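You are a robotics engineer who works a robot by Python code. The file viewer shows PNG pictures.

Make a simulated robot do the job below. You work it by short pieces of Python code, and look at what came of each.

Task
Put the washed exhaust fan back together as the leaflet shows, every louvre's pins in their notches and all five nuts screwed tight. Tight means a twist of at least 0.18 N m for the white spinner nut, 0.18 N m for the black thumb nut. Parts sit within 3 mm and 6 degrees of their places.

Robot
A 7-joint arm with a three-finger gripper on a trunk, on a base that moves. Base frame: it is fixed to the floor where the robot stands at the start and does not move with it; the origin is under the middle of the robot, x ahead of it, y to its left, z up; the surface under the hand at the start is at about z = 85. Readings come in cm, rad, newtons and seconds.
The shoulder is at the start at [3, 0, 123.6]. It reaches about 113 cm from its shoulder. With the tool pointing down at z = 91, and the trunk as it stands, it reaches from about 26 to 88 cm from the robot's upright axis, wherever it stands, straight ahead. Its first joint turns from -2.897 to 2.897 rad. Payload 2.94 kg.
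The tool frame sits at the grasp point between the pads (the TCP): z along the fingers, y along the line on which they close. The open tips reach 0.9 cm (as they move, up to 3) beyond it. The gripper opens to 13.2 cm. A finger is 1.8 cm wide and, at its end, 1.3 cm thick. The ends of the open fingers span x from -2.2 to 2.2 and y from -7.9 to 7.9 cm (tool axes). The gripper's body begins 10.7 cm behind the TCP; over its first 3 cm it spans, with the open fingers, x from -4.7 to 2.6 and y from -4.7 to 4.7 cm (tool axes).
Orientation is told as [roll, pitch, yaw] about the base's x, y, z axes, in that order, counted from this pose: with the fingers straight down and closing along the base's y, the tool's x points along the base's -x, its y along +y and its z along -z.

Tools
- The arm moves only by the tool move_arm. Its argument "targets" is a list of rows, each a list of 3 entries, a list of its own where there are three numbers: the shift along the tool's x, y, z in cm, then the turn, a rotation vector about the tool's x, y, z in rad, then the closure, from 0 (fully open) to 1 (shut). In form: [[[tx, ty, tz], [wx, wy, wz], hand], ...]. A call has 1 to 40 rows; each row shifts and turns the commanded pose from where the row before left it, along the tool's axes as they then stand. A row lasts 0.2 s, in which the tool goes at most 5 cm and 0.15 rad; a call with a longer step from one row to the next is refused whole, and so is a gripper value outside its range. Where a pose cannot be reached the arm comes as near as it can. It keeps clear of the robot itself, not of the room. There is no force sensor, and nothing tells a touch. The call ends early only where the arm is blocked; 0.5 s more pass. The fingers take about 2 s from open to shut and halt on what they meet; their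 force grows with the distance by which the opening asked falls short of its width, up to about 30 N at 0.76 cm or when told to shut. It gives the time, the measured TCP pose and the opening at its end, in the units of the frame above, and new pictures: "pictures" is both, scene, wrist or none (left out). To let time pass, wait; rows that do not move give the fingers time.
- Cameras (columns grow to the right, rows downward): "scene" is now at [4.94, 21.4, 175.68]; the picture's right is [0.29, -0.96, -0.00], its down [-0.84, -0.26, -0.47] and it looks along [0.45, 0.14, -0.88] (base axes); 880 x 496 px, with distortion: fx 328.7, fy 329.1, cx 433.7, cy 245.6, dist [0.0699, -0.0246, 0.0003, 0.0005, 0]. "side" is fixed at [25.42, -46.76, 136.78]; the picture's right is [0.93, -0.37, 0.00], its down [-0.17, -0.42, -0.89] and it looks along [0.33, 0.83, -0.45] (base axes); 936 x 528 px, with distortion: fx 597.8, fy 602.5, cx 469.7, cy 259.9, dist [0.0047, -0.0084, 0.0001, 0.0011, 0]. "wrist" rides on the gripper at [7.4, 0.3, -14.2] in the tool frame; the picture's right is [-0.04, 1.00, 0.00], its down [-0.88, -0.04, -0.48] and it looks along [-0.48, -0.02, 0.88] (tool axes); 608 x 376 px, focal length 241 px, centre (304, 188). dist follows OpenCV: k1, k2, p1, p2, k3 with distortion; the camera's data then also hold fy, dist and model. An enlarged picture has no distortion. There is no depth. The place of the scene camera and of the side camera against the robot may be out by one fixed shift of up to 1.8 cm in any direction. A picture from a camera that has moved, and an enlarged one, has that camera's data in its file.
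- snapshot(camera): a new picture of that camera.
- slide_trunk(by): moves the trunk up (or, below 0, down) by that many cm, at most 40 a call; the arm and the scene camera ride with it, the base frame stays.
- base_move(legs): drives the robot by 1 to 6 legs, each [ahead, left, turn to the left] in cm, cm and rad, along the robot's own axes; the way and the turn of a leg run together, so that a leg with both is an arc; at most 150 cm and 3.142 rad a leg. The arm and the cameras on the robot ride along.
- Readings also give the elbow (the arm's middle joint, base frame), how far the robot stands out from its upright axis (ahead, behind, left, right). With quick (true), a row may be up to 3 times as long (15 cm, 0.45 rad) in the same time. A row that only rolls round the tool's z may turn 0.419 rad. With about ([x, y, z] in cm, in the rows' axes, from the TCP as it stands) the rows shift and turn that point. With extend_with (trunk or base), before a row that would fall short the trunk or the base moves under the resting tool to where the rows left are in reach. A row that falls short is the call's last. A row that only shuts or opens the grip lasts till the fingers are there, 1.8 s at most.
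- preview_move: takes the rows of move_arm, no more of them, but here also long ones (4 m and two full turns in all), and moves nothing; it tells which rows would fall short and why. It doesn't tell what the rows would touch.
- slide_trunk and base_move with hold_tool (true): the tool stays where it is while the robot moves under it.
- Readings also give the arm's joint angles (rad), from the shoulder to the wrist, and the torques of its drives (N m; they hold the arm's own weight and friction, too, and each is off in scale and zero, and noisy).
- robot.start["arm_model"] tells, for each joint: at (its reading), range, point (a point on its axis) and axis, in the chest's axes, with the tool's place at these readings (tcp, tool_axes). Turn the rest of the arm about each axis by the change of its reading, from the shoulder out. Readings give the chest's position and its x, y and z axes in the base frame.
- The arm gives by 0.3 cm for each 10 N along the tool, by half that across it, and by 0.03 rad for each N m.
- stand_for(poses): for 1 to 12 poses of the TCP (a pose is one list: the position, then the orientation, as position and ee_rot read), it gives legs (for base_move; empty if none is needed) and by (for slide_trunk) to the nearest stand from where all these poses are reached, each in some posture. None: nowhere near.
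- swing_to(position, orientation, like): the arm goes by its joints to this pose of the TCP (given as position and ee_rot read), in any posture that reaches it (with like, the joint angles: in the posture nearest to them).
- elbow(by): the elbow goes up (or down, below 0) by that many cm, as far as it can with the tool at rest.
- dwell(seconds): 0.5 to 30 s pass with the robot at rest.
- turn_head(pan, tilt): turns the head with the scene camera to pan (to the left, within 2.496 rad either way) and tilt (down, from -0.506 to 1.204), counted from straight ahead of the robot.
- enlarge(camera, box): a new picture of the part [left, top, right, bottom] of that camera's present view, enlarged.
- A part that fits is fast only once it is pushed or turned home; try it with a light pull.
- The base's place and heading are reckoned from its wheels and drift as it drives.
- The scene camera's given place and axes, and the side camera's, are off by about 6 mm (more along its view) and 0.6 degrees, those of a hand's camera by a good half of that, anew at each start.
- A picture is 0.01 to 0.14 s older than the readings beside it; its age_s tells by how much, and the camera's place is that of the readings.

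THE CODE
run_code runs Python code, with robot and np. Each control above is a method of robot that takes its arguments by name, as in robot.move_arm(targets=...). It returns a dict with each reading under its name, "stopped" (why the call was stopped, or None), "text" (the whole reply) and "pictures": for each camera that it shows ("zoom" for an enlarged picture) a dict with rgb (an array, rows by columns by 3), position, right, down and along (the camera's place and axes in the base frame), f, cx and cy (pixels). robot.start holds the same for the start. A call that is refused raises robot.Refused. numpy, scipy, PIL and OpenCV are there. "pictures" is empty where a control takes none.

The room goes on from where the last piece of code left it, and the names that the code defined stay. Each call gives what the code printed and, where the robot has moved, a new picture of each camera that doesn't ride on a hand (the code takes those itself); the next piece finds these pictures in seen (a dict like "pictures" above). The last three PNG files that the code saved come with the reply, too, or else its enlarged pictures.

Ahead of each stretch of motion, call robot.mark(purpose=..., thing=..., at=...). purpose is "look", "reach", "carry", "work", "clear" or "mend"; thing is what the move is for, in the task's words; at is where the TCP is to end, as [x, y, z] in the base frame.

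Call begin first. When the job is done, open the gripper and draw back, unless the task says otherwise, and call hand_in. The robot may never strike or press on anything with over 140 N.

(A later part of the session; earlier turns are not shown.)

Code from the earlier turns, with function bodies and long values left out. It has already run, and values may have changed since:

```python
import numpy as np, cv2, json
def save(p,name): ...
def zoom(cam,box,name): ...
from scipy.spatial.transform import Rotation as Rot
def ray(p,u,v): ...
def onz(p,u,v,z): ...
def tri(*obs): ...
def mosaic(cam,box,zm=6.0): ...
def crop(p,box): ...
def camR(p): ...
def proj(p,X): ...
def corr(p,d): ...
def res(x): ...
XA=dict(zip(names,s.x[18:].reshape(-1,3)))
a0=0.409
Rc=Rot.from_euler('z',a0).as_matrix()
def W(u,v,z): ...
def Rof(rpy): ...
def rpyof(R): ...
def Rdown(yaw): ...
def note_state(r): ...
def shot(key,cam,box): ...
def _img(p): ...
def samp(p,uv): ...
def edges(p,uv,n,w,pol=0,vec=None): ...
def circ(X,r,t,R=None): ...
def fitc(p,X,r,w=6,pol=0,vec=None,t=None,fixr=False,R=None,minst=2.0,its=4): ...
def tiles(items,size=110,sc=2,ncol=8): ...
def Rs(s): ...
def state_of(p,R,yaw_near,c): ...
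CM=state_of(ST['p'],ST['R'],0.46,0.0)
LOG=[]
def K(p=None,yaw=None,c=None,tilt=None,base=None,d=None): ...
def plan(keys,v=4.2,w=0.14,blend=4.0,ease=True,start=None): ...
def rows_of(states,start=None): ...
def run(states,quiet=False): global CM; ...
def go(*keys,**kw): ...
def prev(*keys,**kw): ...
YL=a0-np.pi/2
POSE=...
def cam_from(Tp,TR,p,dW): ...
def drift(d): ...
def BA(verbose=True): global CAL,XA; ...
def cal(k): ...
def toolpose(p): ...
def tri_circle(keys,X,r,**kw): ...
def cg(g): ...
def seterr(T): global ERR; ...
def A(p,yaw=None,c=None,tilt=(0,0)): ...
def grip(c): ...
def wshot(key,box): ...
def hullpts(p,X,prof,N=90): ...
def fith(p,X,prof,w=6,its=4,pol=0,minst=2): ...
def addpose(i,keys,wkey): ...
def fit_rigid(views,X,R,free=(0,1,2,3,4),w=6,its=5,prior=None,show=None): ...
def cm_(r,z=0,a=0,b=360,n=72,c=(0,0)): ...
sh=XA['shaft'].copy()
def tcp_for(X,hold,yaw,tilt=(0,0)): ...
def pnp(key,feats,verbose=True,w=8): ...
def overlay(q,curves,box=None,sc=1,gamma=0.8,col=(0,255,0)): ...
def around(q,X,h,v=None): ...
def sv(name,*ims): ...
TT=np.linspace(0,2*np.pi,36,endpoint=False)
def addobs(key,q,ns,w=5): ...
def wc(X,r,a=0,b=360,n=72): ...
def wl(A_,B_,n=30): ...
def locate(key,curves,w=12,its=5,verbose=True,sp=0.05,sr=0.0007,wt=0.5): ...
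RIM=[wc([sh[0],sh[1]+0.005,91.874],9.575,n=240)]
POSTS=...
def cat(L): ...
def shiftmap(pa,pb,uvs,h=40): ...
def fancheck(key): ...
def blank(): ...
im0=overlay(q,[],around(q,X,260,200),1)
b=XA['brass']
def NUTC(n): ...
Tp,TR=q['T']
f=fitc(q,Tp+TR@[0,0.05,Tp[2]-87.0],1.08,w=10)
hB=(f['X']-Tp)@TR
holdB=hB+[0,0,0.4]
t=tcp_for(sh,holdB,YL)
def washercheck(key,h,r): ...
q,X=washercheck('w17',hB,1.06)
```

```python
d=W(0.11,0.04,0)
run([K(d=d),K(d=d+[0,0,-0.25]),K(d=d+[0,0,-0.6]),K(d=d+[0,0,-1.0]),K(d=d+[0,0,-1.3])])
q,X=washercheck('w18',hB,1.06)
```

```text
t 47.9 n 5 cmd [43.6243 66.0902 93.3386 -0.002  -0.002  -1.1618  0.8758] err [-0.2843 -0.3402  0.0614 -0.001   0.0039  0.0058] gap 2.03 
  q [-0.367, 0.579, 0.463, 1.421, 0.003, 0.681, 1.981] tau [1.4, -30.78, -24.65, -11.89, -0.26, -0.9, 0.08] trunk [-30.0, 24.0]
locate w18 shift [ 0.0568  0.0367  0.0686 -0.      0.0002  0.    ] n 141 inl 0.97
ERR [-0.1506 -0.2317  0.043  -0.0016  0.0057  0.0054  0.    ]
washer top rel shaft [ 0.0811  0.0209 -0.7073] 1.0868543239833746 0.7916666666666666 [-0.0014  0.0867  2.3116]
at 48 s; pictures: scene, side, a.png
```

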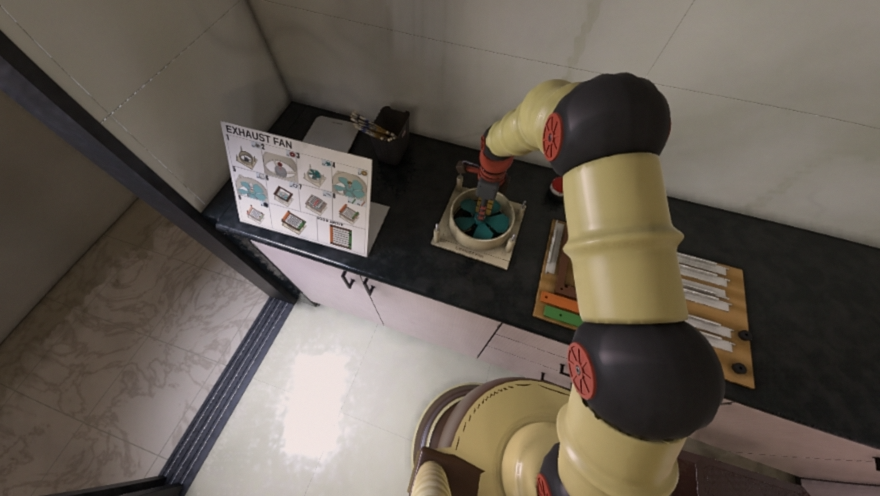

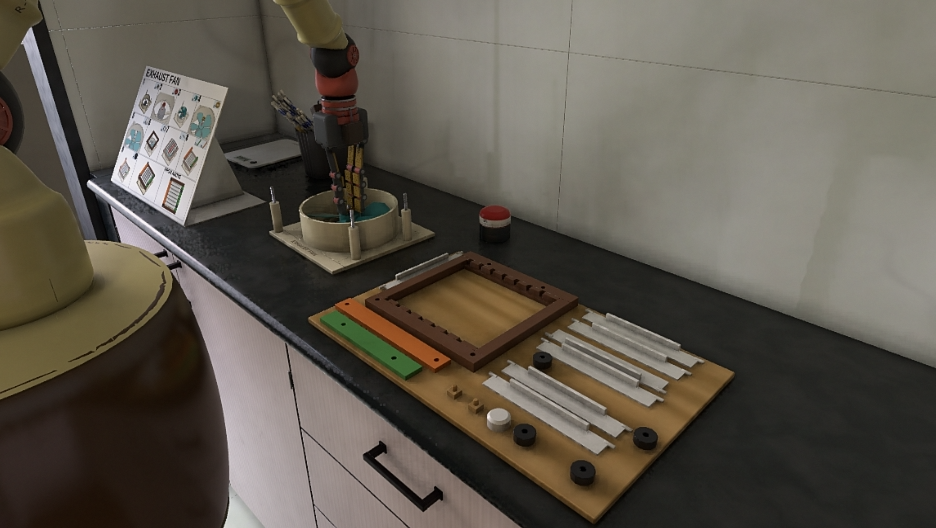

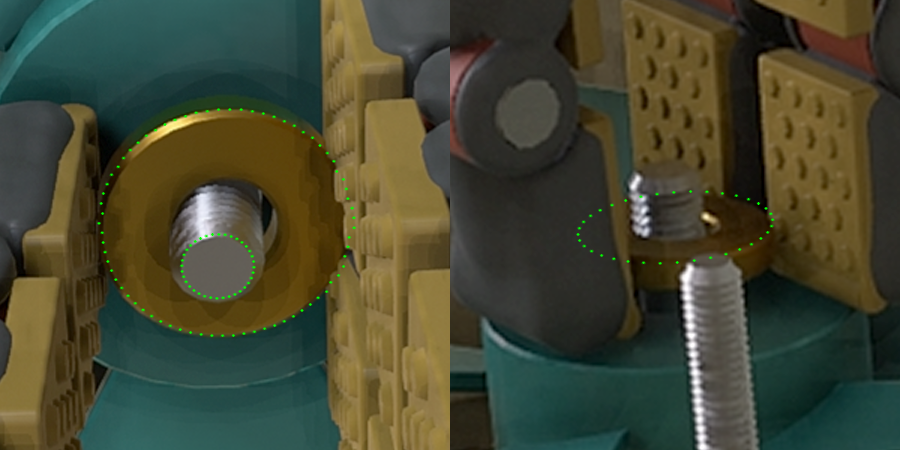

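```python
run([K(d=W(-0.06,-0.01,-0.17))])
robot.mark(purpose='clear',thing='brass washer',at=[43.48,65.83,93.2])
grip(cg(3.0))
wshot('w19',[255,110,357,225]); q=cal('w19'); f=fitc(q,[sh[0],sh[1],90.67],1.07,w=10); print((f['X']-sh)@Rc,f['r'],f['inl']); im0=overlay(q,[f['e']],around(q,f['X'],200,200),1.2)
YR=a0+np.pi/2; wn=XA['white']
robot.mark(purpose='reach',thing='white spinner nut',at=[48.9,4.16,88.9])
ERR=np.array([-0.05,-0.28,0.1,0.0,0.001,0.002,0])
go(K(d=[0,0,8],yaw=-0.8),K(p=W(60,20,101.5),yaw=0.6,c=cg(3.9)),A([wn[0],wn[1],97],YR-0.15,cg(3.9)),A([wn[0],wn[1],91.3],YR,cg(3.9)),v=4.6,w=0.147)
wshot('w20',[140,20,400,300]); q=cal('w20')
sv('a.png',im0,overlay(q,[circ(XA[n],0.35,TT) for n in ('n1','n2','n3','n4','fFR','oR','gR')],None,0.5))
```

```text
t 48.4 n 1 cmd [43.5732 66.0571 93.1686 -0.002  -0.002  -1.1618  0.8758] err [-0.2232 -0.1571  0.1314 -0.0006  0.003   0.0058] gap 2.03 
  q [-0.367, 0.578, 0.463, 1.422, 0.0, 0.677, 1.984] tau [0.37, -30.19, -24.42, -11.7, -0.12, -0.89, 0.11] trunk [-30.0, 24.0]
t 49.3 n 1 cmd [43.5732 66.0571 93.1686 -0.002  -0.002  -1.1618  0.7697] err [-0.1032 -0.2371  0.1814  0.0049 -0.0022  0.0038] gap 3.04 
  q [-0.368, 0.572, 0.466, 1.428, -0.002, 0.665, 1.986] tau [-0.03, -28.73, -22.25, -9.46, -0.01, 0.02, 0.06] trunk [-30.0, 24.0]
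[-0.0504  0.0043 -1.1069] 1.0940450207638146 1.0
t 55.2 n 24 cmd [48.9646  4.4124 91.2     0.     -0.001   1.9778  0.7015] err [ 0.0254 -0.1424  0.3     0.0066 -0.0016 -0.0038] gap 3.85 
  q [0.764, 0.344, 0.628, 1.717, 0.016, 0.447, -2.292] tau [1.18, -23.1, -21.28, -8.47, -0.08, -0.02, 0.02] trunk [-30.0, 24.0]
at 55 s; pictures: scene, side, a.png
```

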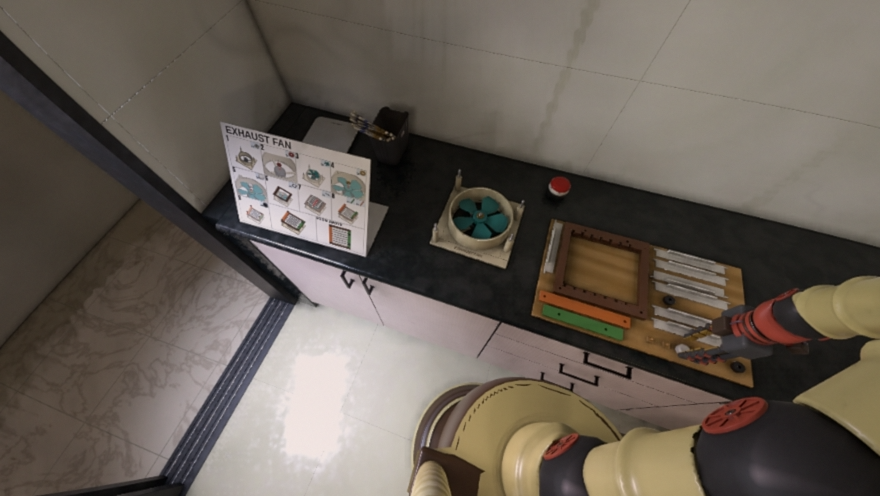

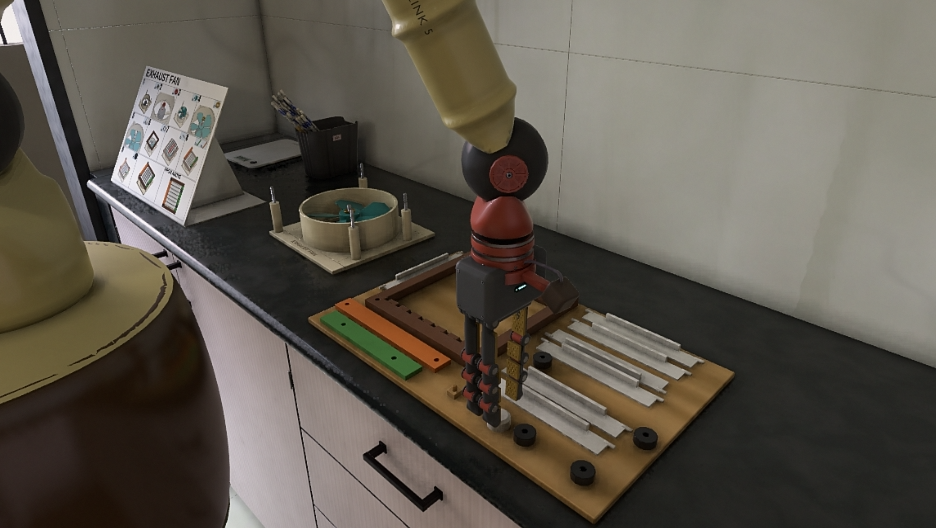

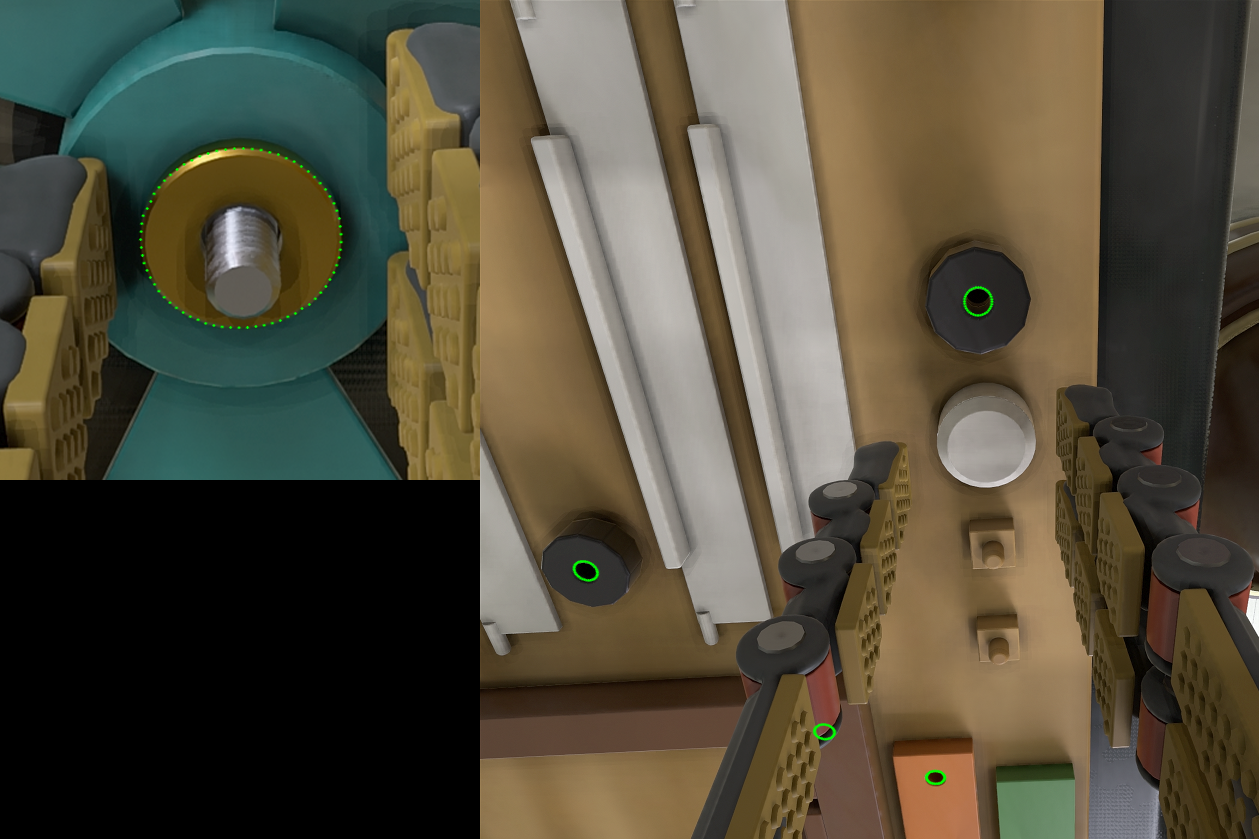

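```python
addobs('w20',q,['n1','n4','oR'],w=7); addpose(20,['w20'],'w20')
q=cal('w15'); addobs('w15',q,['n1','fFR','oR'],w=7); addpose(15,['w15'],'w15')
for i,k in ((7,'w7'),(14,'w14'),(19,'w19')):
    q=cal(k); addobs(k,q,['shaft'],w=7); addpose(i,[k],k)
D=BA(False)
for i in sorted(POSE): print(i,CAL['dT'][i][:3],D['cam%d'%i],D.get('w%d'%i) if i>3 else '')
print(XA['shaft'],XA['n1'],XA['sFL'])
Xw,fs=tri_circle(['w20','w15','w2','s0b','w1'],XA['white'],1.05,w=5)
sv('a.png',tiles([(q,f['uv'],f['e'],k) for k,q,f in fs],size=240,sc=1.2))
```

```text
n1 0.334 0.75 [-0.5  2.5]
n4 0.328 1.0 [-0.7  2.1]
oR 0.389 1.0 [0.  3.4]
n1 0.325 1.0 [-3.2 -1.7]
fFR 0.373 0.94 [-2.1 -4.7]
oR 0.368 0.6 [-4.  -5.6]
shaft 0.299 0.92 [-5.9  1.4]
shaft 0.297 0.99 [-7.7 -0.8]
shaft 0.298 0.9 [-3.7  3.1]
rms 0.5091858353467645
dW [ 0.8739 -0.2375 -0.1454  0.0048  0.      0.0033]
dS [ 0.262   0.771   1.4013  0.0036 -0.0121 -0.0018]
dC [ 0.2091  0.6198  0.8623 -0.0048  0.0058  0.0003]
dD [0.2366 0.1244 0.0117]
dM [0.0069 0.0216 0.0183]
zt {4.44: array([2.9236, 0.0317]), 13.2: array([0.9015, 0.108 ])}
sd dW [0.0236 0.022  0.0631 0.0009 0.0009 0.0009]
0 [-0.0357  0.0016  0.0632] [0.05, 0.003, -0.039] 
1 [-0.0074  0.036   0.0178] [-0.083, 0.01, 0.022] 
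2 [ 0.0126  0.0128 -0.0391] [-0.028, 0.021, 0.047] 
3 [ 0.035   0.0533 -0.0672] [-0.035, -0.053, 0.067] 
4 [-0.0386 -0.062  -0.004 ] [-0.03, -0.027, 0.063] {'sFL': [0.0, -0.0], 'sBL': [0.0, -0.0], 'shaft': [-0.2, 0.0], 'hFR': [0.2, 1.4], 'hBR': [-2.0, 0.7]}
7 [ 0.061  -0.0274  0.0274] [-0.028, 0.021, -0.019] {'shaft': [0.0, 0.0]}
8 [-0.0389  0.0001 -0.0823] [0.01, -0.085, -0.014] {'fan': [0.1, 0.1], 'fBL': [-0.1, 0.1], 'fFR': [-0.1, -0.5], 'oR': [0.1, 0.1]}
14 [ 0.0291 -0.0109  0.139 ] [0.049, 0.02, -0.066] {'shaft': [0.1, 0.0]}
15 [ 0.0617  0.0589 -0.0369] [0.044, -0.041, 0.047] {'n1': [0.4, 0.1], 'fFR': [-0.1, -0.0]}
19 [0.0344 0.0475 0.0031] [-0.03, -0.01, -0.016] {'shaft': [0.0, -0.1]}
20 [-0.0374  0.0349 -0.0533] [0.014, -0.04, 0.003] {'n4': [-0.0, 0.3], 'oR': [0.1, -0.5]}
[43.4355 65.8096 91.807 ] [50.5349  0.4883 87.2463] [29.6923 71.6347 95.4917]
[48.9047  4.1343 87.2908] [ 46.5151 -15.6557] miss [0.009 0.004 0.003 0.01  0.01 ] r [np.float64(1.089), np.float64(1.08), np.float64(1.087), np.float64(1.095), np.float64(1.093)] inl [np.float64(0.99), np.float64(0.97), np.float64(0.99), np.float64(0.93), np.float64(0.93)]
at 55 s; pictures: a.png
```

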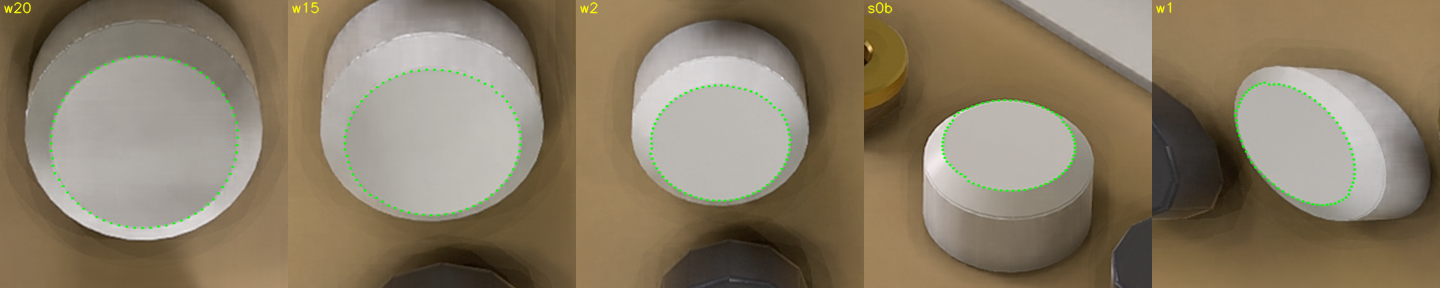

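```python
sh=XA['shaft'].copy(); XA['whitetop']=Xw
Xrim,fs=tri_circle(['w4','s4','c0','c1','w1h'],sh+[0,0,0.1],9.575,w=5,t=np.linspace(0,2*np.pi,240,endpoint=False))
RIM=[wc(Xrim,np.median([f['r'] for k,q,f in fs]),n=240)]
POSTS=[wc(XA[n]+[0,0,-3.375],0.895,n=30) for n in ('sFL','sBL','sBR','sFR')]+[wc(XA[n],0.2,n=20) for n in ('sFL','sBL','sBR','sFR')]
print(seterr(CAL['T'][20]))
go(A([Xw[0],Xw[1],88.86],YR,cg(3.6)),v=1.5)
grip(cg(1.85))
wshot('w21',[140,20,400,300]); q=locate('w21',NUTC('n1')+NUTC('n4')+[wc(XA['oR'],.385,n=24)]); Tp,TR=q['T']; print(seterr(q['T']))
f=fitc(q,Tp+TR@[0,0.05,Tp[2]-87.29],1.088,w=10); hW=(f['X']-Tp)@TR; print(f['r'],f['inl'],hW); TRg=TR.copy()
shot('s21','side',[420,370,576,458])
sv('a.png',overlay(q,[f['e']],around(q,f['X'],200,170),1.3),overlay(cal('s21'),[],around(cal('s21'),f['X'],220,200),1))
```

```text
[43.4298 65.8293 91.903 ] [66.0274 43.128 ] miss [0.007 0.009 0.008 0.014 0.003] r [np.float64(9.566), np.float64(9.563), np.float64(9.576), np.float64(9.557), np.float64(9.569)] inl [np.float64(0.7), np.float64(0.83), np.float64(0.92), np.float64(0.96), np.float64(0.68)]
[-0.012  -0.1074  0.2467  0.0061 -0.002  -0.0034  0.    ]
t 57.0 n 4 cmd [48.9167  4.2417 88.6133 -0.0061  0.002   1.9832  0.7242] err [ 0.2333 -0.1017  0.2267  0.0017 -0.0018 -0.0002] gap 3.67 
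  q [0.761, 0.394, 0.646, 1.688, -0.003, 0.414, -2.281] tau [1.15, -21.36, -18.67, -6.92, -0.23, -0.38, 0.11] trunk [-30.0, 24.0]
t 58.6 n 1 cmd [48.9167  4.2417 88.6133 -0.0061  0.002   1.9832  0.8568] err [ 0.2133 -0.1117  0.1967  0.0052 -0.0024 -0.0022] gap 2.67 
  q [0.763, 0.412, 0.613, 1.71, 0.003, 0.401, -2.29] tau [0.86, -20.59, -18.1, -6.7, -0.49, -0.08, 0.21] trunk [-30.0, 24.0]
locate w21 shift [-0.0378  0.056   0.0395  0.     -0.0002  0.0003] n 52 inl 0.94
[ 0.1381 -0.0589  0.2441  0.0058 -0.0029 -0.0003  0.    ]
1.0926890587944031 0.9444444444444444 [0.0074 0.0445 1.5674]
at 59 s; pictures: scene, side, a.png
```

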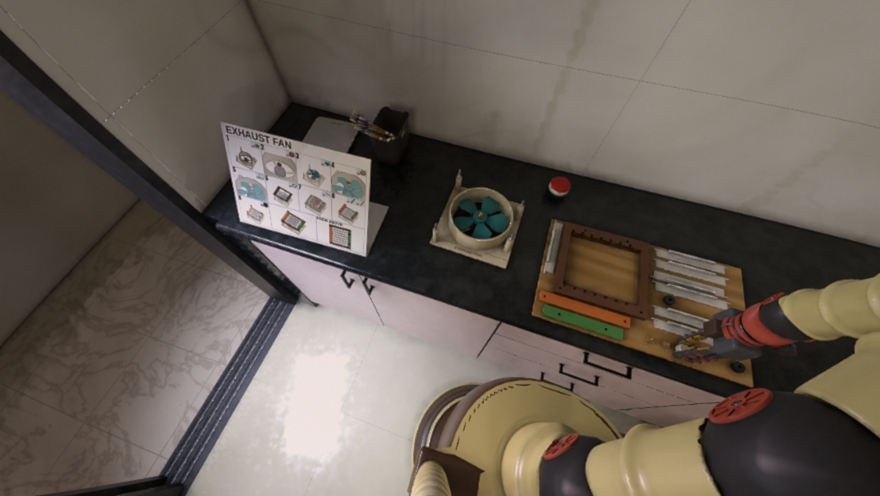

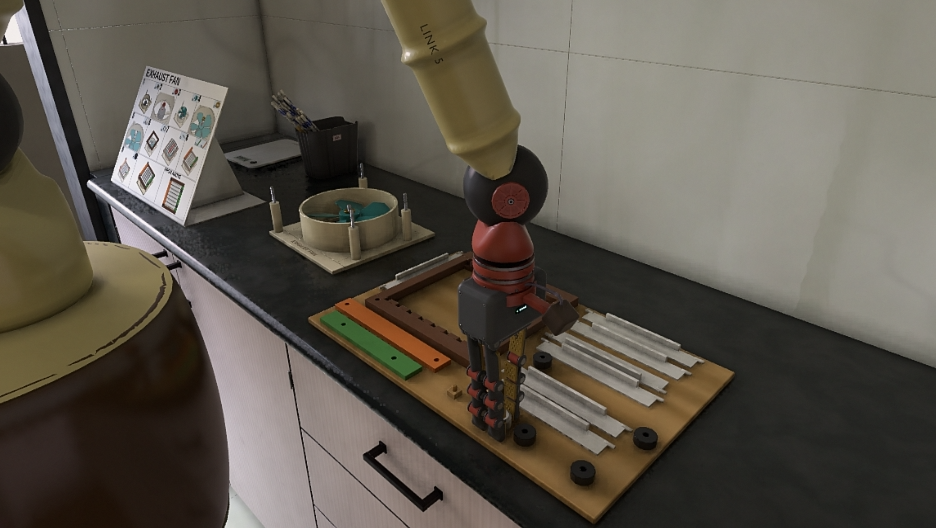

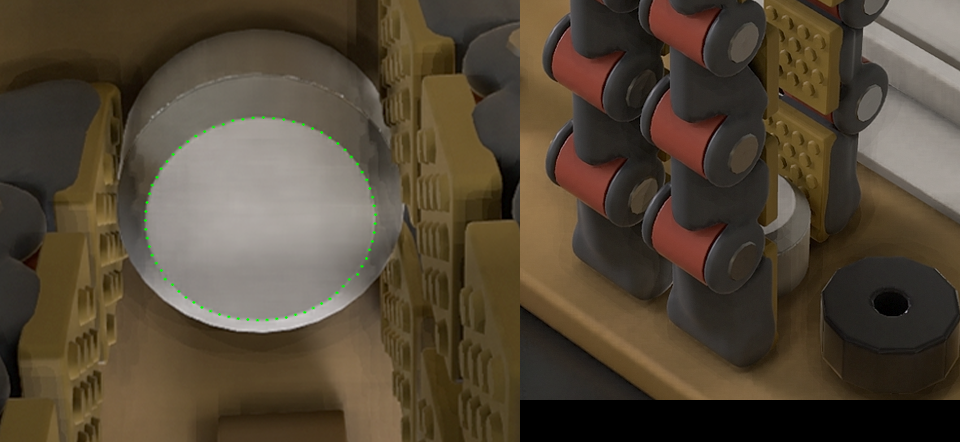

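```python
robot.mark(purpose='carry',thing='white spinner nut',at=[43.44,65.81,95.0])
ERR=np.array([-0.1,-0.15,0.15,0.003,0.001,0,0]); holdW=hW+[0,0,1.6]; Y0=3.66
t=tcp_for(sh,holdW,Y0)
ks=(K(d=[0,0,4.5]),K(p=W(51,-2,101.8),yaw=2.3),K(p=W(65.2,40.5,102.8),yaw=3.45),A(t+[0,0,4],Y0),A(t+[0,0,0.75],Y0))
prev(*ks); go(*ks)
def nutcheck(key,h,r,target,curves,box=[130,0,480,260],sbox=[262,155,418,243],pol=0):
    wshot(key,box); shot('s'+key[1:],'side',sbox)
    q=locate(key,curves); Tp,TR=q['T']; print('ERR',seterr(q['T']))
    f=fitc(q,Tp+TR@h,r,w=6,pol=pol); print('nut top rel tip',(f['X']-target)@Rc,'r',round(f['r'],3),f['inl'],'in tool',(f['X']-Tp)@TR)
    qs=cal('s'+key[1:]); sv('a.png',overlay(q,[f['e'],circ(target,0.3,TT)],around(q,f['X'],170,170),1.3),overlay(qs,[circ(f['X'],r,TT)],around(qs,f['X']-[0,0,1],75,75),3)); return q,f['X']
q,X=nutcheck('w22',hW,1.088,sh,RIM+POSTS)
```

```text
20 every row is in reach
t 63.7 n 20 cmd [43.507  65.9946 95.5745 -0.003  -0.001   3.66    0.8568] err [-0.247  -0.2946  0.1455 -0.005  -0.0012 -0.0048] gap 2.67 
  q [-0.37, 0.538, 0.459, 1.436, -0.009, 0.709, -2.82] tau [1.09, -29.61, -23.99, -11.02, -0.06, -0.17, 0.02] trunk [-30.0, 24.0]
locate w22 shift [-0.0214  0.0385 -0.0041 -0.0002  0.0001 -0.0001] n 298 inl 0.64
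ERR [-0.3057 -0.2037  0.1302 -0.0059 -0.001  -0.0041  0.    ]
nut top rel tip [-0.215   0.0195  2.3306] r 1.096 0.9583333333333334 in tool [0.0055 0.0432 1.5674]
at 64 s; pictures: scene, side, a.png
```

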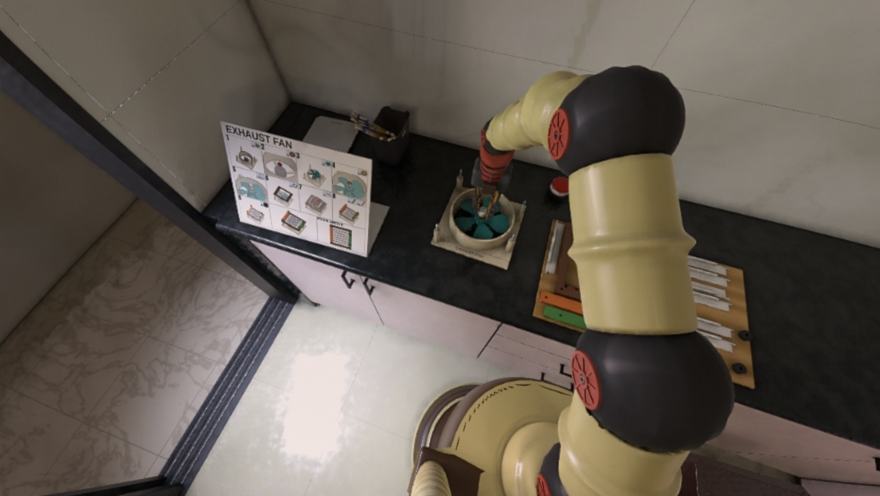

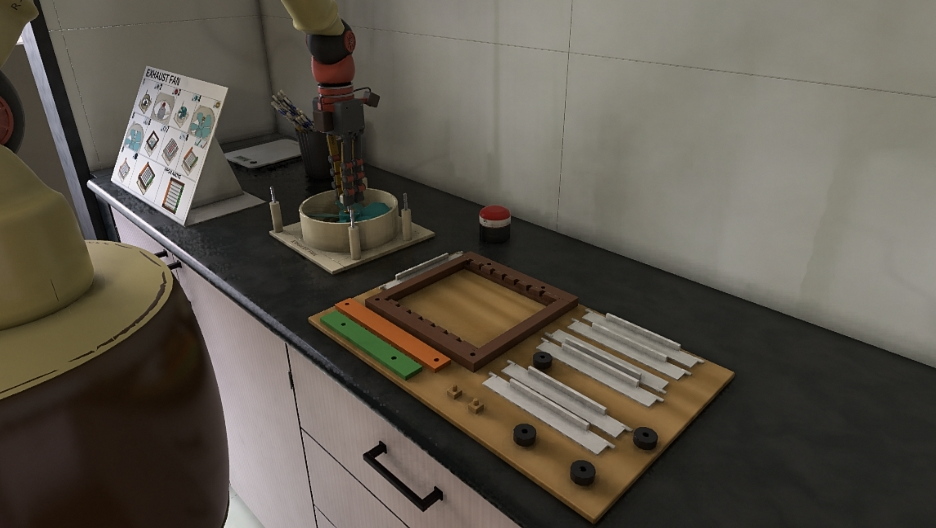

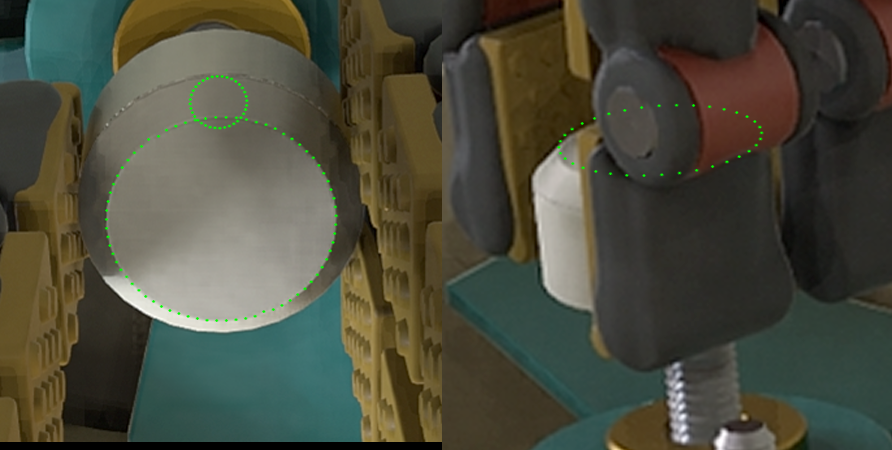

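```python
ERR[:3]+=W(0.07,0.02,0); ERR[3:5]*=0.6
go(A(t+[0,0,0.2],Y0))
q,X=nutcheck('w23',hW,1.088,sh,RIM+POSTS); print(state_of(*q['T'],CM[5],0))
```

```text
t 64.4 n 1 cmd [43.6564 66.0022 95.0442  0.0035  0.0006  3.6641  0.8568] err [-0.2964 -0.3422 -0.0342 -0.0007 -0.0036 -0.0059] gap 2.67 
  q [-0.365, 0.541, 0.464, 1.436, 0.002, 0.691, -2.834] tau [0.5, -29.8, -23.73, -10.83, -0.23, -0.25, 0.09] trunk [-30.0, 24.0]
locate w23 shift [ 0.0289  0.0914  0.1116 -0.0002  0.0002 -0.0004] n 266 inl 0.67
ERR [-0.2632 -0.3094  0.1098 -0.0012 -0.0024 -0.0069  0.    ]
nut top rel tip [-0.0718 -0.1303  1.7796] r 1.095 0.9722222222222222 in tool [0.0049 0.043  1.5674]
[43.3932 65.6927 95.154   0.0024 -0.0018  3.6572  0.    ]
at 64 s; pictures: scene, side, a.png
```

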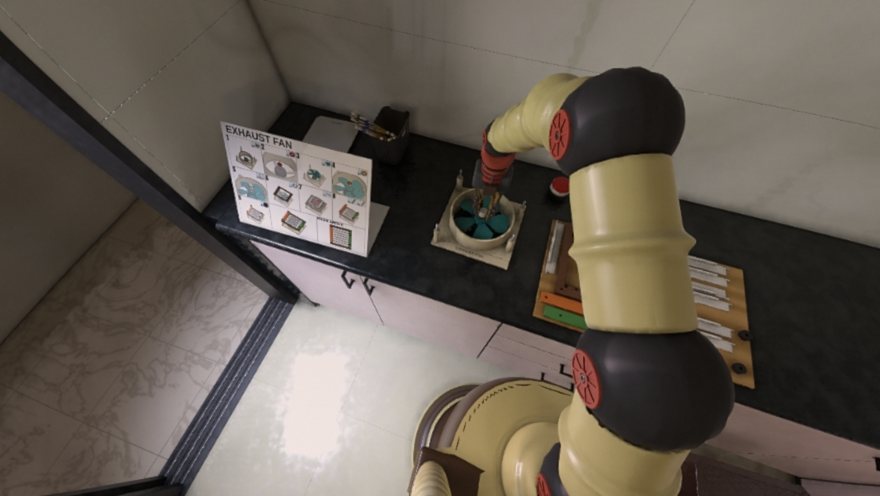

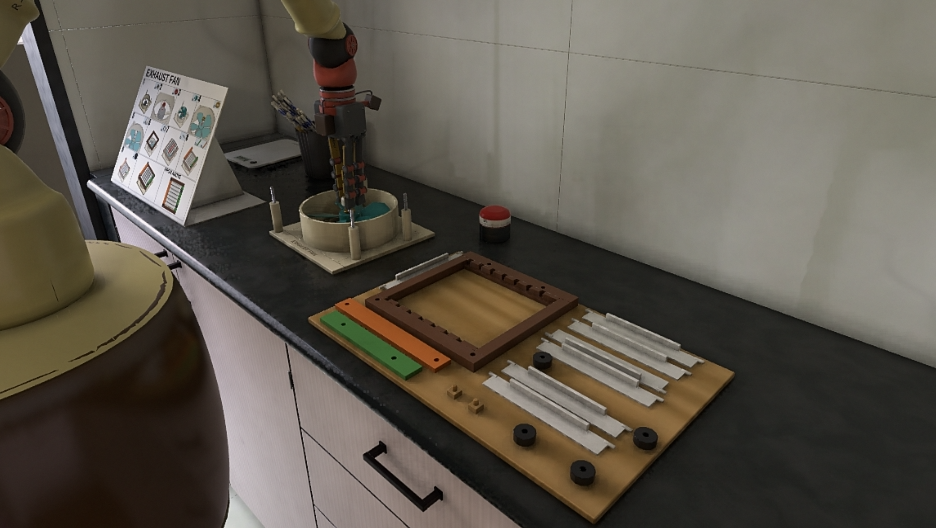

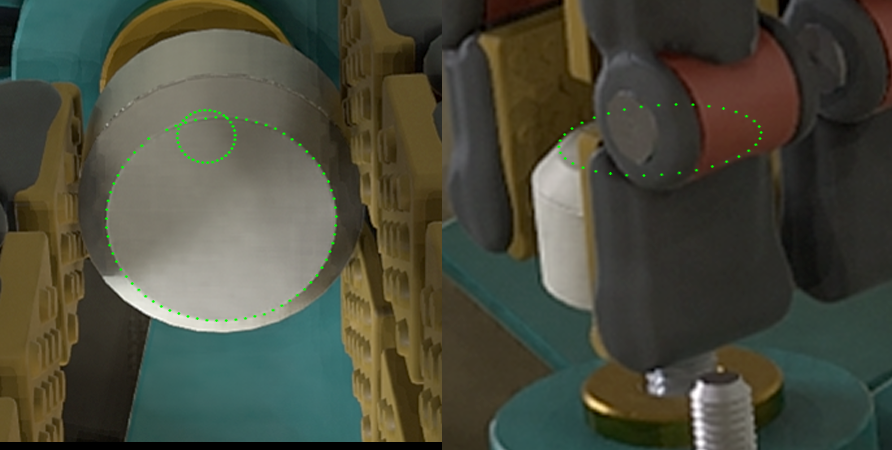

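```python
d=W(0.07,0.11,0)
run([K(d=d+[0,0,-0.03]),K(d=d+[0,0,-0.2])])
q,X=nutcheck('w24',hW,1.088,sh,RIM+POSTS); print(state_of(*q['T'],CM[5],0))
```

```text
t 65.1 n 2 cmd [43.6768 66.1309 94.8442  0.0035  0.0006  3.6641  0.8568] err [-0.0368 -0.3309  0.0058 -0.0007 -0.0036 -0.0059] gap 2.67 
  q [-0.365, 0.55, 0.463, 1.428, 0.002, 0.693, -2.834] tau [1.41, -29.46, -23.74, -10.79, -0.14, -0.23, 0.02] trunk [-30.0, 24.0]
locate w24 shift [-0.059   0.1003  0.1068 -0.0003  0.0003 -0.0005] n 253 inl 0.66
ERR [-0.128  -0.1999  0.1523 -0.0017 -0.0028 -0.0072  0.    ]
nut top rel tip [0.1663 0.0253 1.6221] r 1.095 0.9722222222222222 in tool [0.0051 0.0431 1.5674]
[43.5489 65.9311 94.9965  0.0018 -0.0022  3.6569  0.    ]
at 65 s; pictures: scene, side, a.png
```

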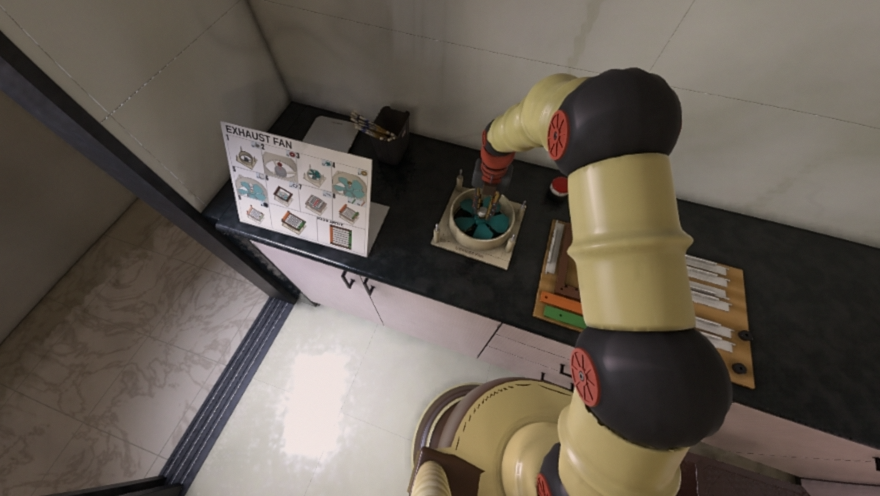

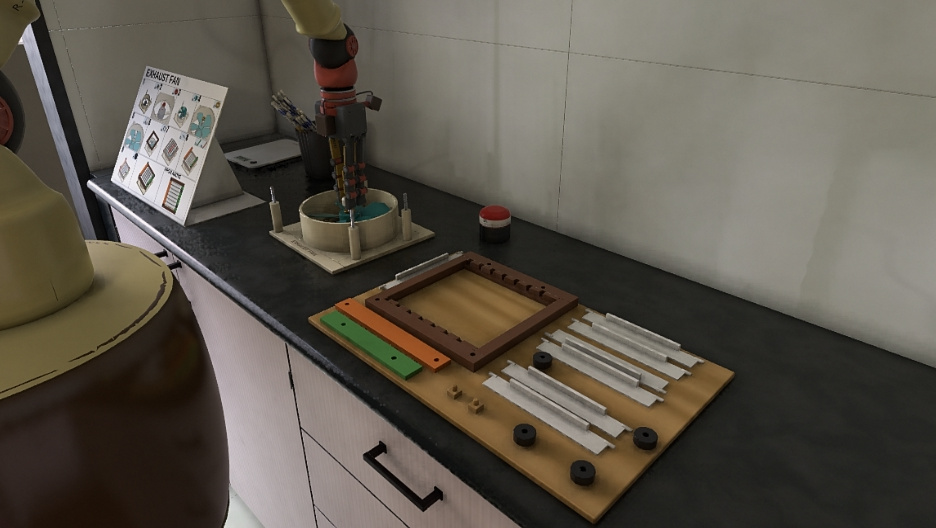

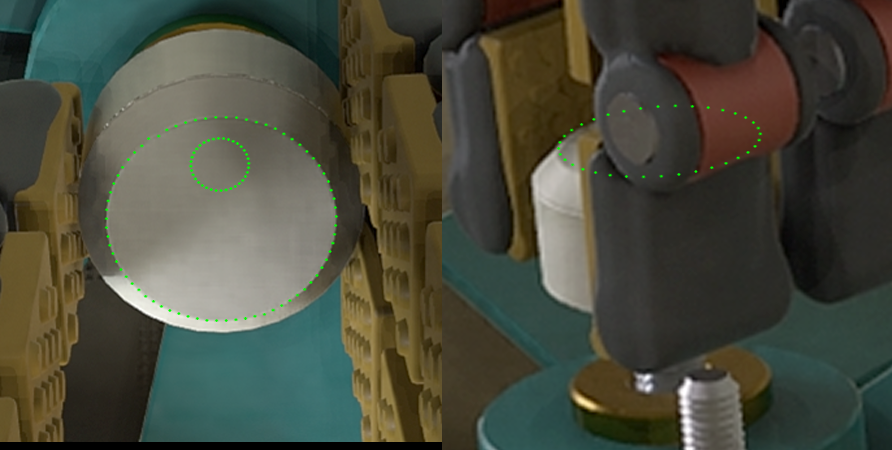

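```python
d=W(-0.10,-0.02,0)
run([K(d=d),K(d=d+[0,0,-0.18]),K(d=d+[0,0,-0.36])])
q,X=nutcheck('w25',hW,1.088,sh,RIM+POSTS); print(state_of(*q['T'],CM[5],0))
```

```text
t 66.0 n 3 cmd [43.593  66.0728 94.4842  0.0035  0.0006  3.6641  0.8568] err [-0.053  -0.2528  0.0158 -0.0008 -0.0013  0.0011] gap 2.67 
  q [-0.365, 0.553, 0.464, 1.426, 0.003, 0.689, -2.843] tau [1.52, -30.2, -23.78, -10.97, -0.3, -0.38, 0.07] trunk [-30.0, 24.0]
locate w25 shift [ 0.0071  0.0374  0.149  -0.0006  0.0003 -0.0001] n 248 inl 0.67
ERR [-0.0923 -0.1872  0.2092 -0.0021 -0.0003  0.0016  0.    ]
nut top rel tip [0.1007 0.0044 1.3189] r 1.095 0.9583333333333334 in tool [0.0053 0.0426 1.5674]
[43.5008 65.8856 94.6934  0.0015  0.0003  3.6657  0.    ]
at 66 s; pictures: scene, side, a.png
```

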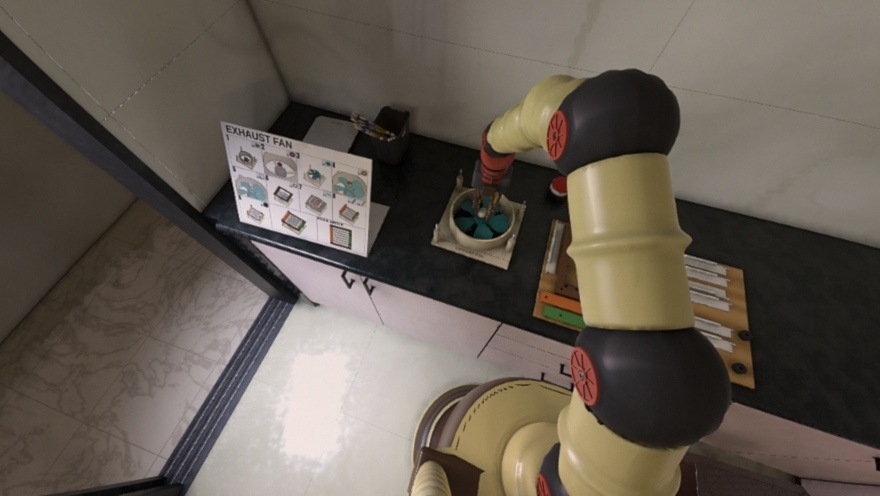

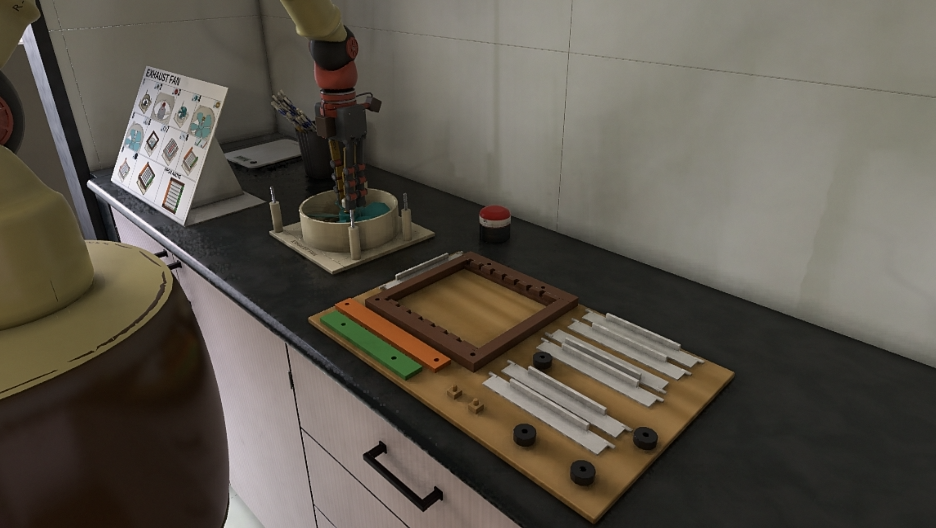

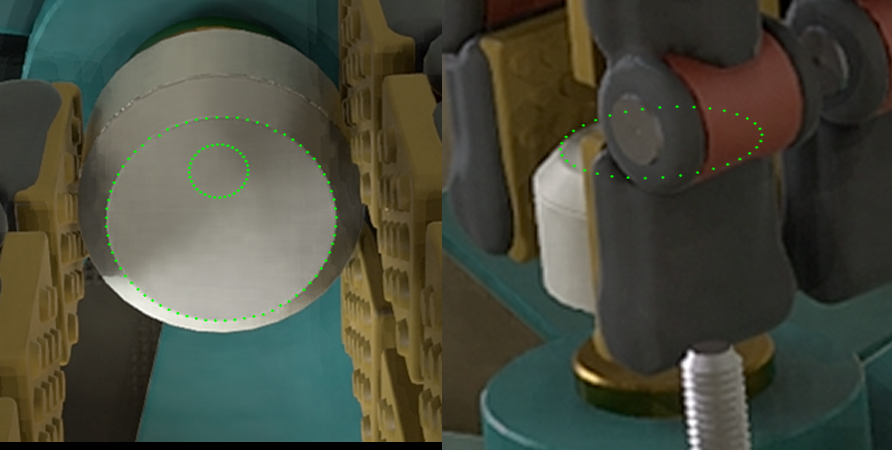

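```python
robot.mark(purpose='work',thing='white spinner nut',at=[43.44,65.81,94.4])
def roll_states(y1,dz=0.0,step=0.41,base=None,c=None):
    b=(CM if base is None else base).copy(); D=y1-b[5]; n=int(np.ceil(abs(D)/step)); sp=np.ones(n)
    if n>3:
        while True:
            sp=np.ones(n); sp[0]=0.6; sp[-1]=0.5
            if sp.sum()*step>=abs(D): break
            n+=1
    fr=np.cumsum(sp)/sp.sum(); out=[]
    for f in fr:
        s=b.copy(); s[5]=b[5]+D*f; s[:3]=b[:3]+Rs(b)[:,2]*dz*f
        if c is not None: s[6]=c
        out.append(s)
    return out
run([K(d=W(-0.04,0,-0.12))])
try:
    r=run(roll_states(-2.05,dz=0.15))
except robot.Refused as e:
    print('refused',e)
```

```text
t 66.6 n 1 cmd [43.5563 66.0569 94.3642  0.0035  0.0006  3.6641  0.8568] err [-0.0263 -0.3369 -0.0142 -0.0008 -0.0013  0.0021] gap 2.67 
  q [-0.365, 0.555, 0.466, 1.428, 0.003, 0.684, -2.843] tau [2.2, -30.06, -23.81, -10.85, -0.31, -0.14, 0.03] trunk [-30.0, 24.0]
t 70.0 n 15 cmd [43.5562 66.0574 94.2142  0.0035  0.0006 -2.05    0.8568] err [-0.0362 -0.2574  0.0058 -0.0017  0.0052  0.002 ] gap 2.67 
  q [-0.361, 0.571, 0.445, 1.436, 0.014, 0.686, 2.861] tau [3.44, -32.62, -23.96, -14.3, -1.0, -0.98, 0.14] trunk [-30.0, 24.0]
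at 70 s; pictures: scene, side
```

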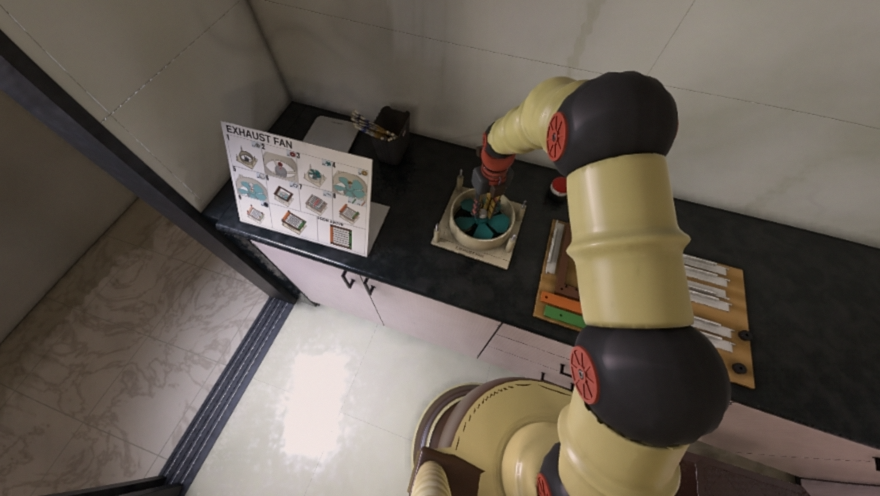

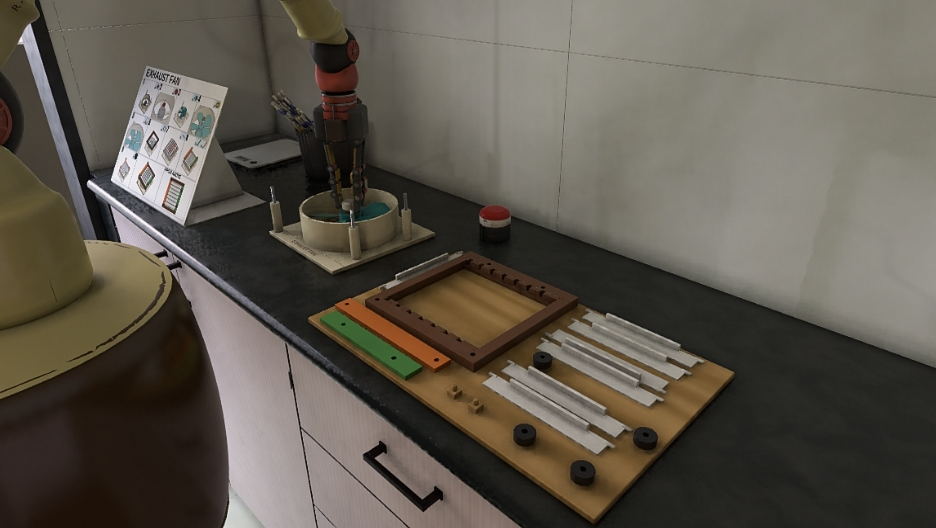

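```python
q,X=nutcheck('w26',hW,1.088,sh,RIM+POSTS); print(state_of(*q['T'],CM[5],0))
NUTW=[(1.088,0),(1.4,-0.4),(1.4,-1.6)]
def sideheight(key,X,r=1.088):
    qs=cal(key); f=fitc(qs,X,r,w=4,fixr=True); o,d=ray(qs,*f['uv']); 
    s=((X-o)[:2]@d[:2])/(d[:2]@d[:2]); return o+s*d,f
Xs,f=sideheight('s26',np.array([sh[0],sh[1],X[2]])); print(Xs-sh,f['inl'])
qs=cal('s26'); sv('b.png',overlay(qs,[f['e'][::2],circ([sh[0],sh[1],90.68],1.1,TT)],around(qs,X-[0,0,1.2],90,75),4))
```

```text
locate w26 shift [-0.0876 -0.0191  0.0065  0.0002  0.0001  0.    ] n 223 inl 0.87
ERR [-0.1629 -0.2263  0.0387 -0.0014  0.006   0.0014  0.    ]
nut top rel tip [-0.0051  0.0251  0.8782] r 1.094 0.9305555555555556 in tool [0.0139 0.0354 1.5675]
[43.3933 65.8311 94.2529  0.0021  0.0066 -2.0486  0.    ]
[-0.0085  0.0013  0.8717] 0.8194444444444444
at 70 s; pictures: a.png, b.png
```

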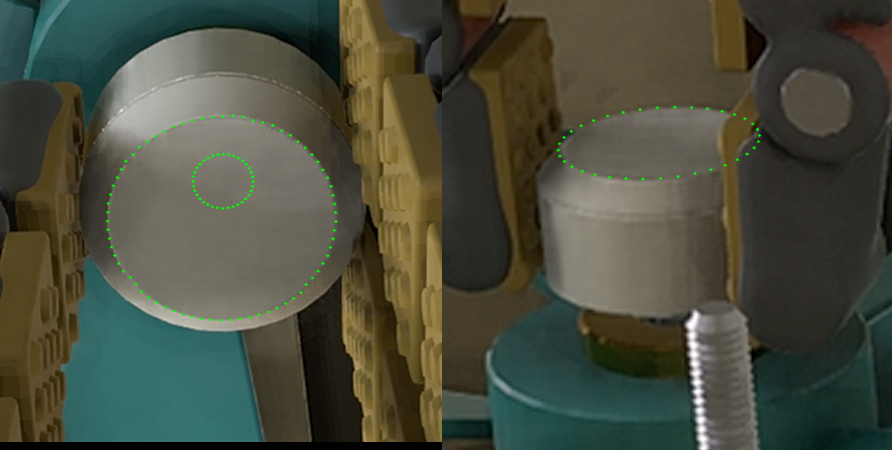

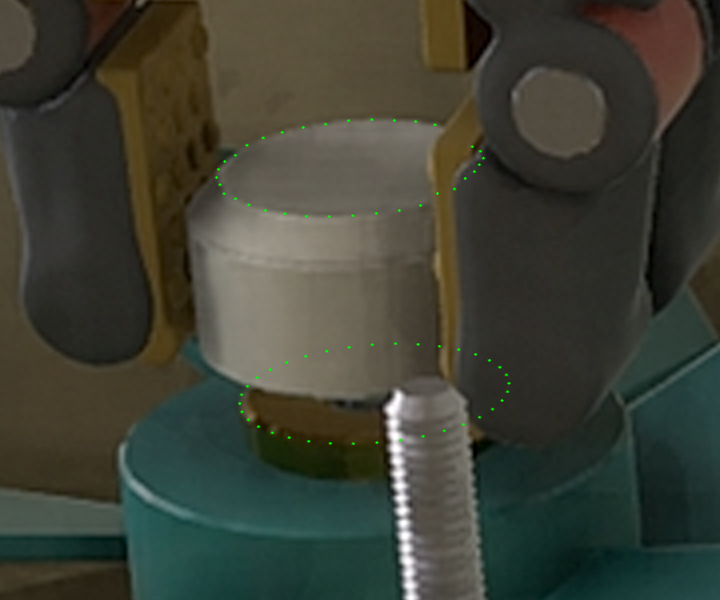

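```python
AM=robot.start['arm_model']
def fk(q):
    Rk=np.eye(3); tk=np.zeros(3); ax=[]; pt=[]
    for i in range(7):
        a=Rk@np.array(AM['axis'][i]); p=Rk@np.array(AM['point'][i])+tk; ax.append(a); pt.append(p)
        Q=Rot.from_rotvec(a*(q[i]-AM['at'][i])).as_matrix(); Rk=Q@Rk; tk=Q@(tk-p)+p
    return Rk@np.array(AM['tcp'])+tk,Rk@np.array(AM['tool_axes']).T,np.array(ax),np.array(pt)
def gfeat(q):
    p,R,ax,pt=fk(q); pts=[pt[2],pt[3],pt[5],p,p+R[:,0]*10]; first=[1,2,4,6,6]; F=np.zeros((7,len(pts)))
    for j,(x,k) in enumerate(zip(pts,first)):
        for i in range(k+1): F[i,j]=np.cross(ax[i],(x-pt[i])/100)[2]
    return F
def force(log,ref):
    """outer force on the fingertips (N, base axes) and twist, against a free reading near by"""
    q=log[2]; p,R,ax,pt=fk(q); x=p+R[:,2]*2.5; J=np.array([np.cross(ax[i],(x-pt[i])/100) for i in range(7)])
    dt=np.array(log[3])-np.array(ref[3])-(gfeat(q)-gfeat(ref[2]))@GM; sg=np.array([.5,.5,.5,.4,.12,.12])
    F=-np.linalg.lstsq(J[:6]/sg[:,None],dt[:6]/sg,rcond=None)[0]; return Rot.from_euler('z',0.459).apply(F),dt[6]
Fm=np.vstack([gfeat(l[2]) for l in LOG[:-1]]); tv=np.concatenate([l[3] for l in LOG[:-1]]); offs=np.tile(np.eye(7),(len(LOG)-1,1))
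sol=np.linalg.lstsq(np.vstack([np.c_[Fm,offs],np.c_[np.zeros((7,5)),np.eye(7)*0.5]]),np.r_[tv,np.zeros(7)],rcond=None)[0]; GM=sol[:5]; TOFF=sol[5:]; print(sol,(tv-np.c_[Fm,offs]@sol).reshape(-1,7).std(0))
def fext(log=None):
    log=LOG[-1] if log is None else log
    return force(log,(0,0,log[2],gfeat(log[2])@GM+TOFF))
for l in LOG[-6:]: print(fext(l))
st=[K(c=cg(3.5))]; st+=roll_states(3.66,base=K(c=cg(3.5),d=[-0.03,-0.04,0]),dz=0.12); st.insert(1,K(c=cg(3.5),d=[-0.03,-0.04,0]))
run(st); print(fext())
wshot('w27',[130,0,480,260]); q=locate('w27',RIM+POSTS); print(seterr(q['T']),q['T'][0]-sh)
f=fitc(q,[sh[0],sh[1],sh[2]+0.87],1.088,w=10); print((f['X']-sh),f['r'],f['inl']); sv('a.png',overlay(q,[f['e']],around(q,f['X'],200,170),1.2))
```

```text
[  30.6753    3.6142  192.5926 -146.3659   -3.4035    0.9998    1.3419   -1.7861    1.0668   -0.0111   -0.656     0.0685] [0.4638 0.8695 0.6427 0.5239 0.1923 0.3404 0.0397]
(array([-0.5754,  0.7801,  0.0606]), np.float64(-0.046788915999737085))
(array([-1.2321, -0.5598,  0.547 ]), np.float64(0.019855530371491764))
(array([-1.271 , -0.195 ,  0.9281]), np.float64(-0.04993717390318714))
(array([-2.1006, -0.3083,  0.6407]), np.float64(-0.00031579995548507156))
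(array([-1.8731,  0.6281,  0.0256]), np.float64(-0.04021061738138758))
(array([-5.0612,  0.2386, -1.3914]), np.float64(0.06941098377612615))
t 74.3 n 17 cmd [43.5262 66.0179 94.0942  0.0035  0.0006  3.66    0.7318] err [-0.1262 -0.3479  0.0658 -0.0032  0.0008  0.0022] gap 3.58 
  q [-0.365, 0.55, 0.48, 1.421, 0.005, 0.684, -2.843] tau [1.24, -29.93, -23.57, -10.66, -0.11, -0.21, 0.1] trunk [-30.0, 24.0]
(array([-0.819 , -0.2387,  0.4265]), np.float64(0.029575152728444076))
locate w27 shift [-0.0256  0.0054  0.0069 -0.0003  0.0002 -0.0002] n 233 inl 0.67
[-0.1232 -0.276   0.1036 -0.0029  0.0009  0.0023  0.    ] [-0.0325 -0.0678  2.3909]
[0.0111 0.0407 0.87  ] 1.0951205778600082 0.9444444444444444
at 74 s; pictures: scene, side, a.png
```

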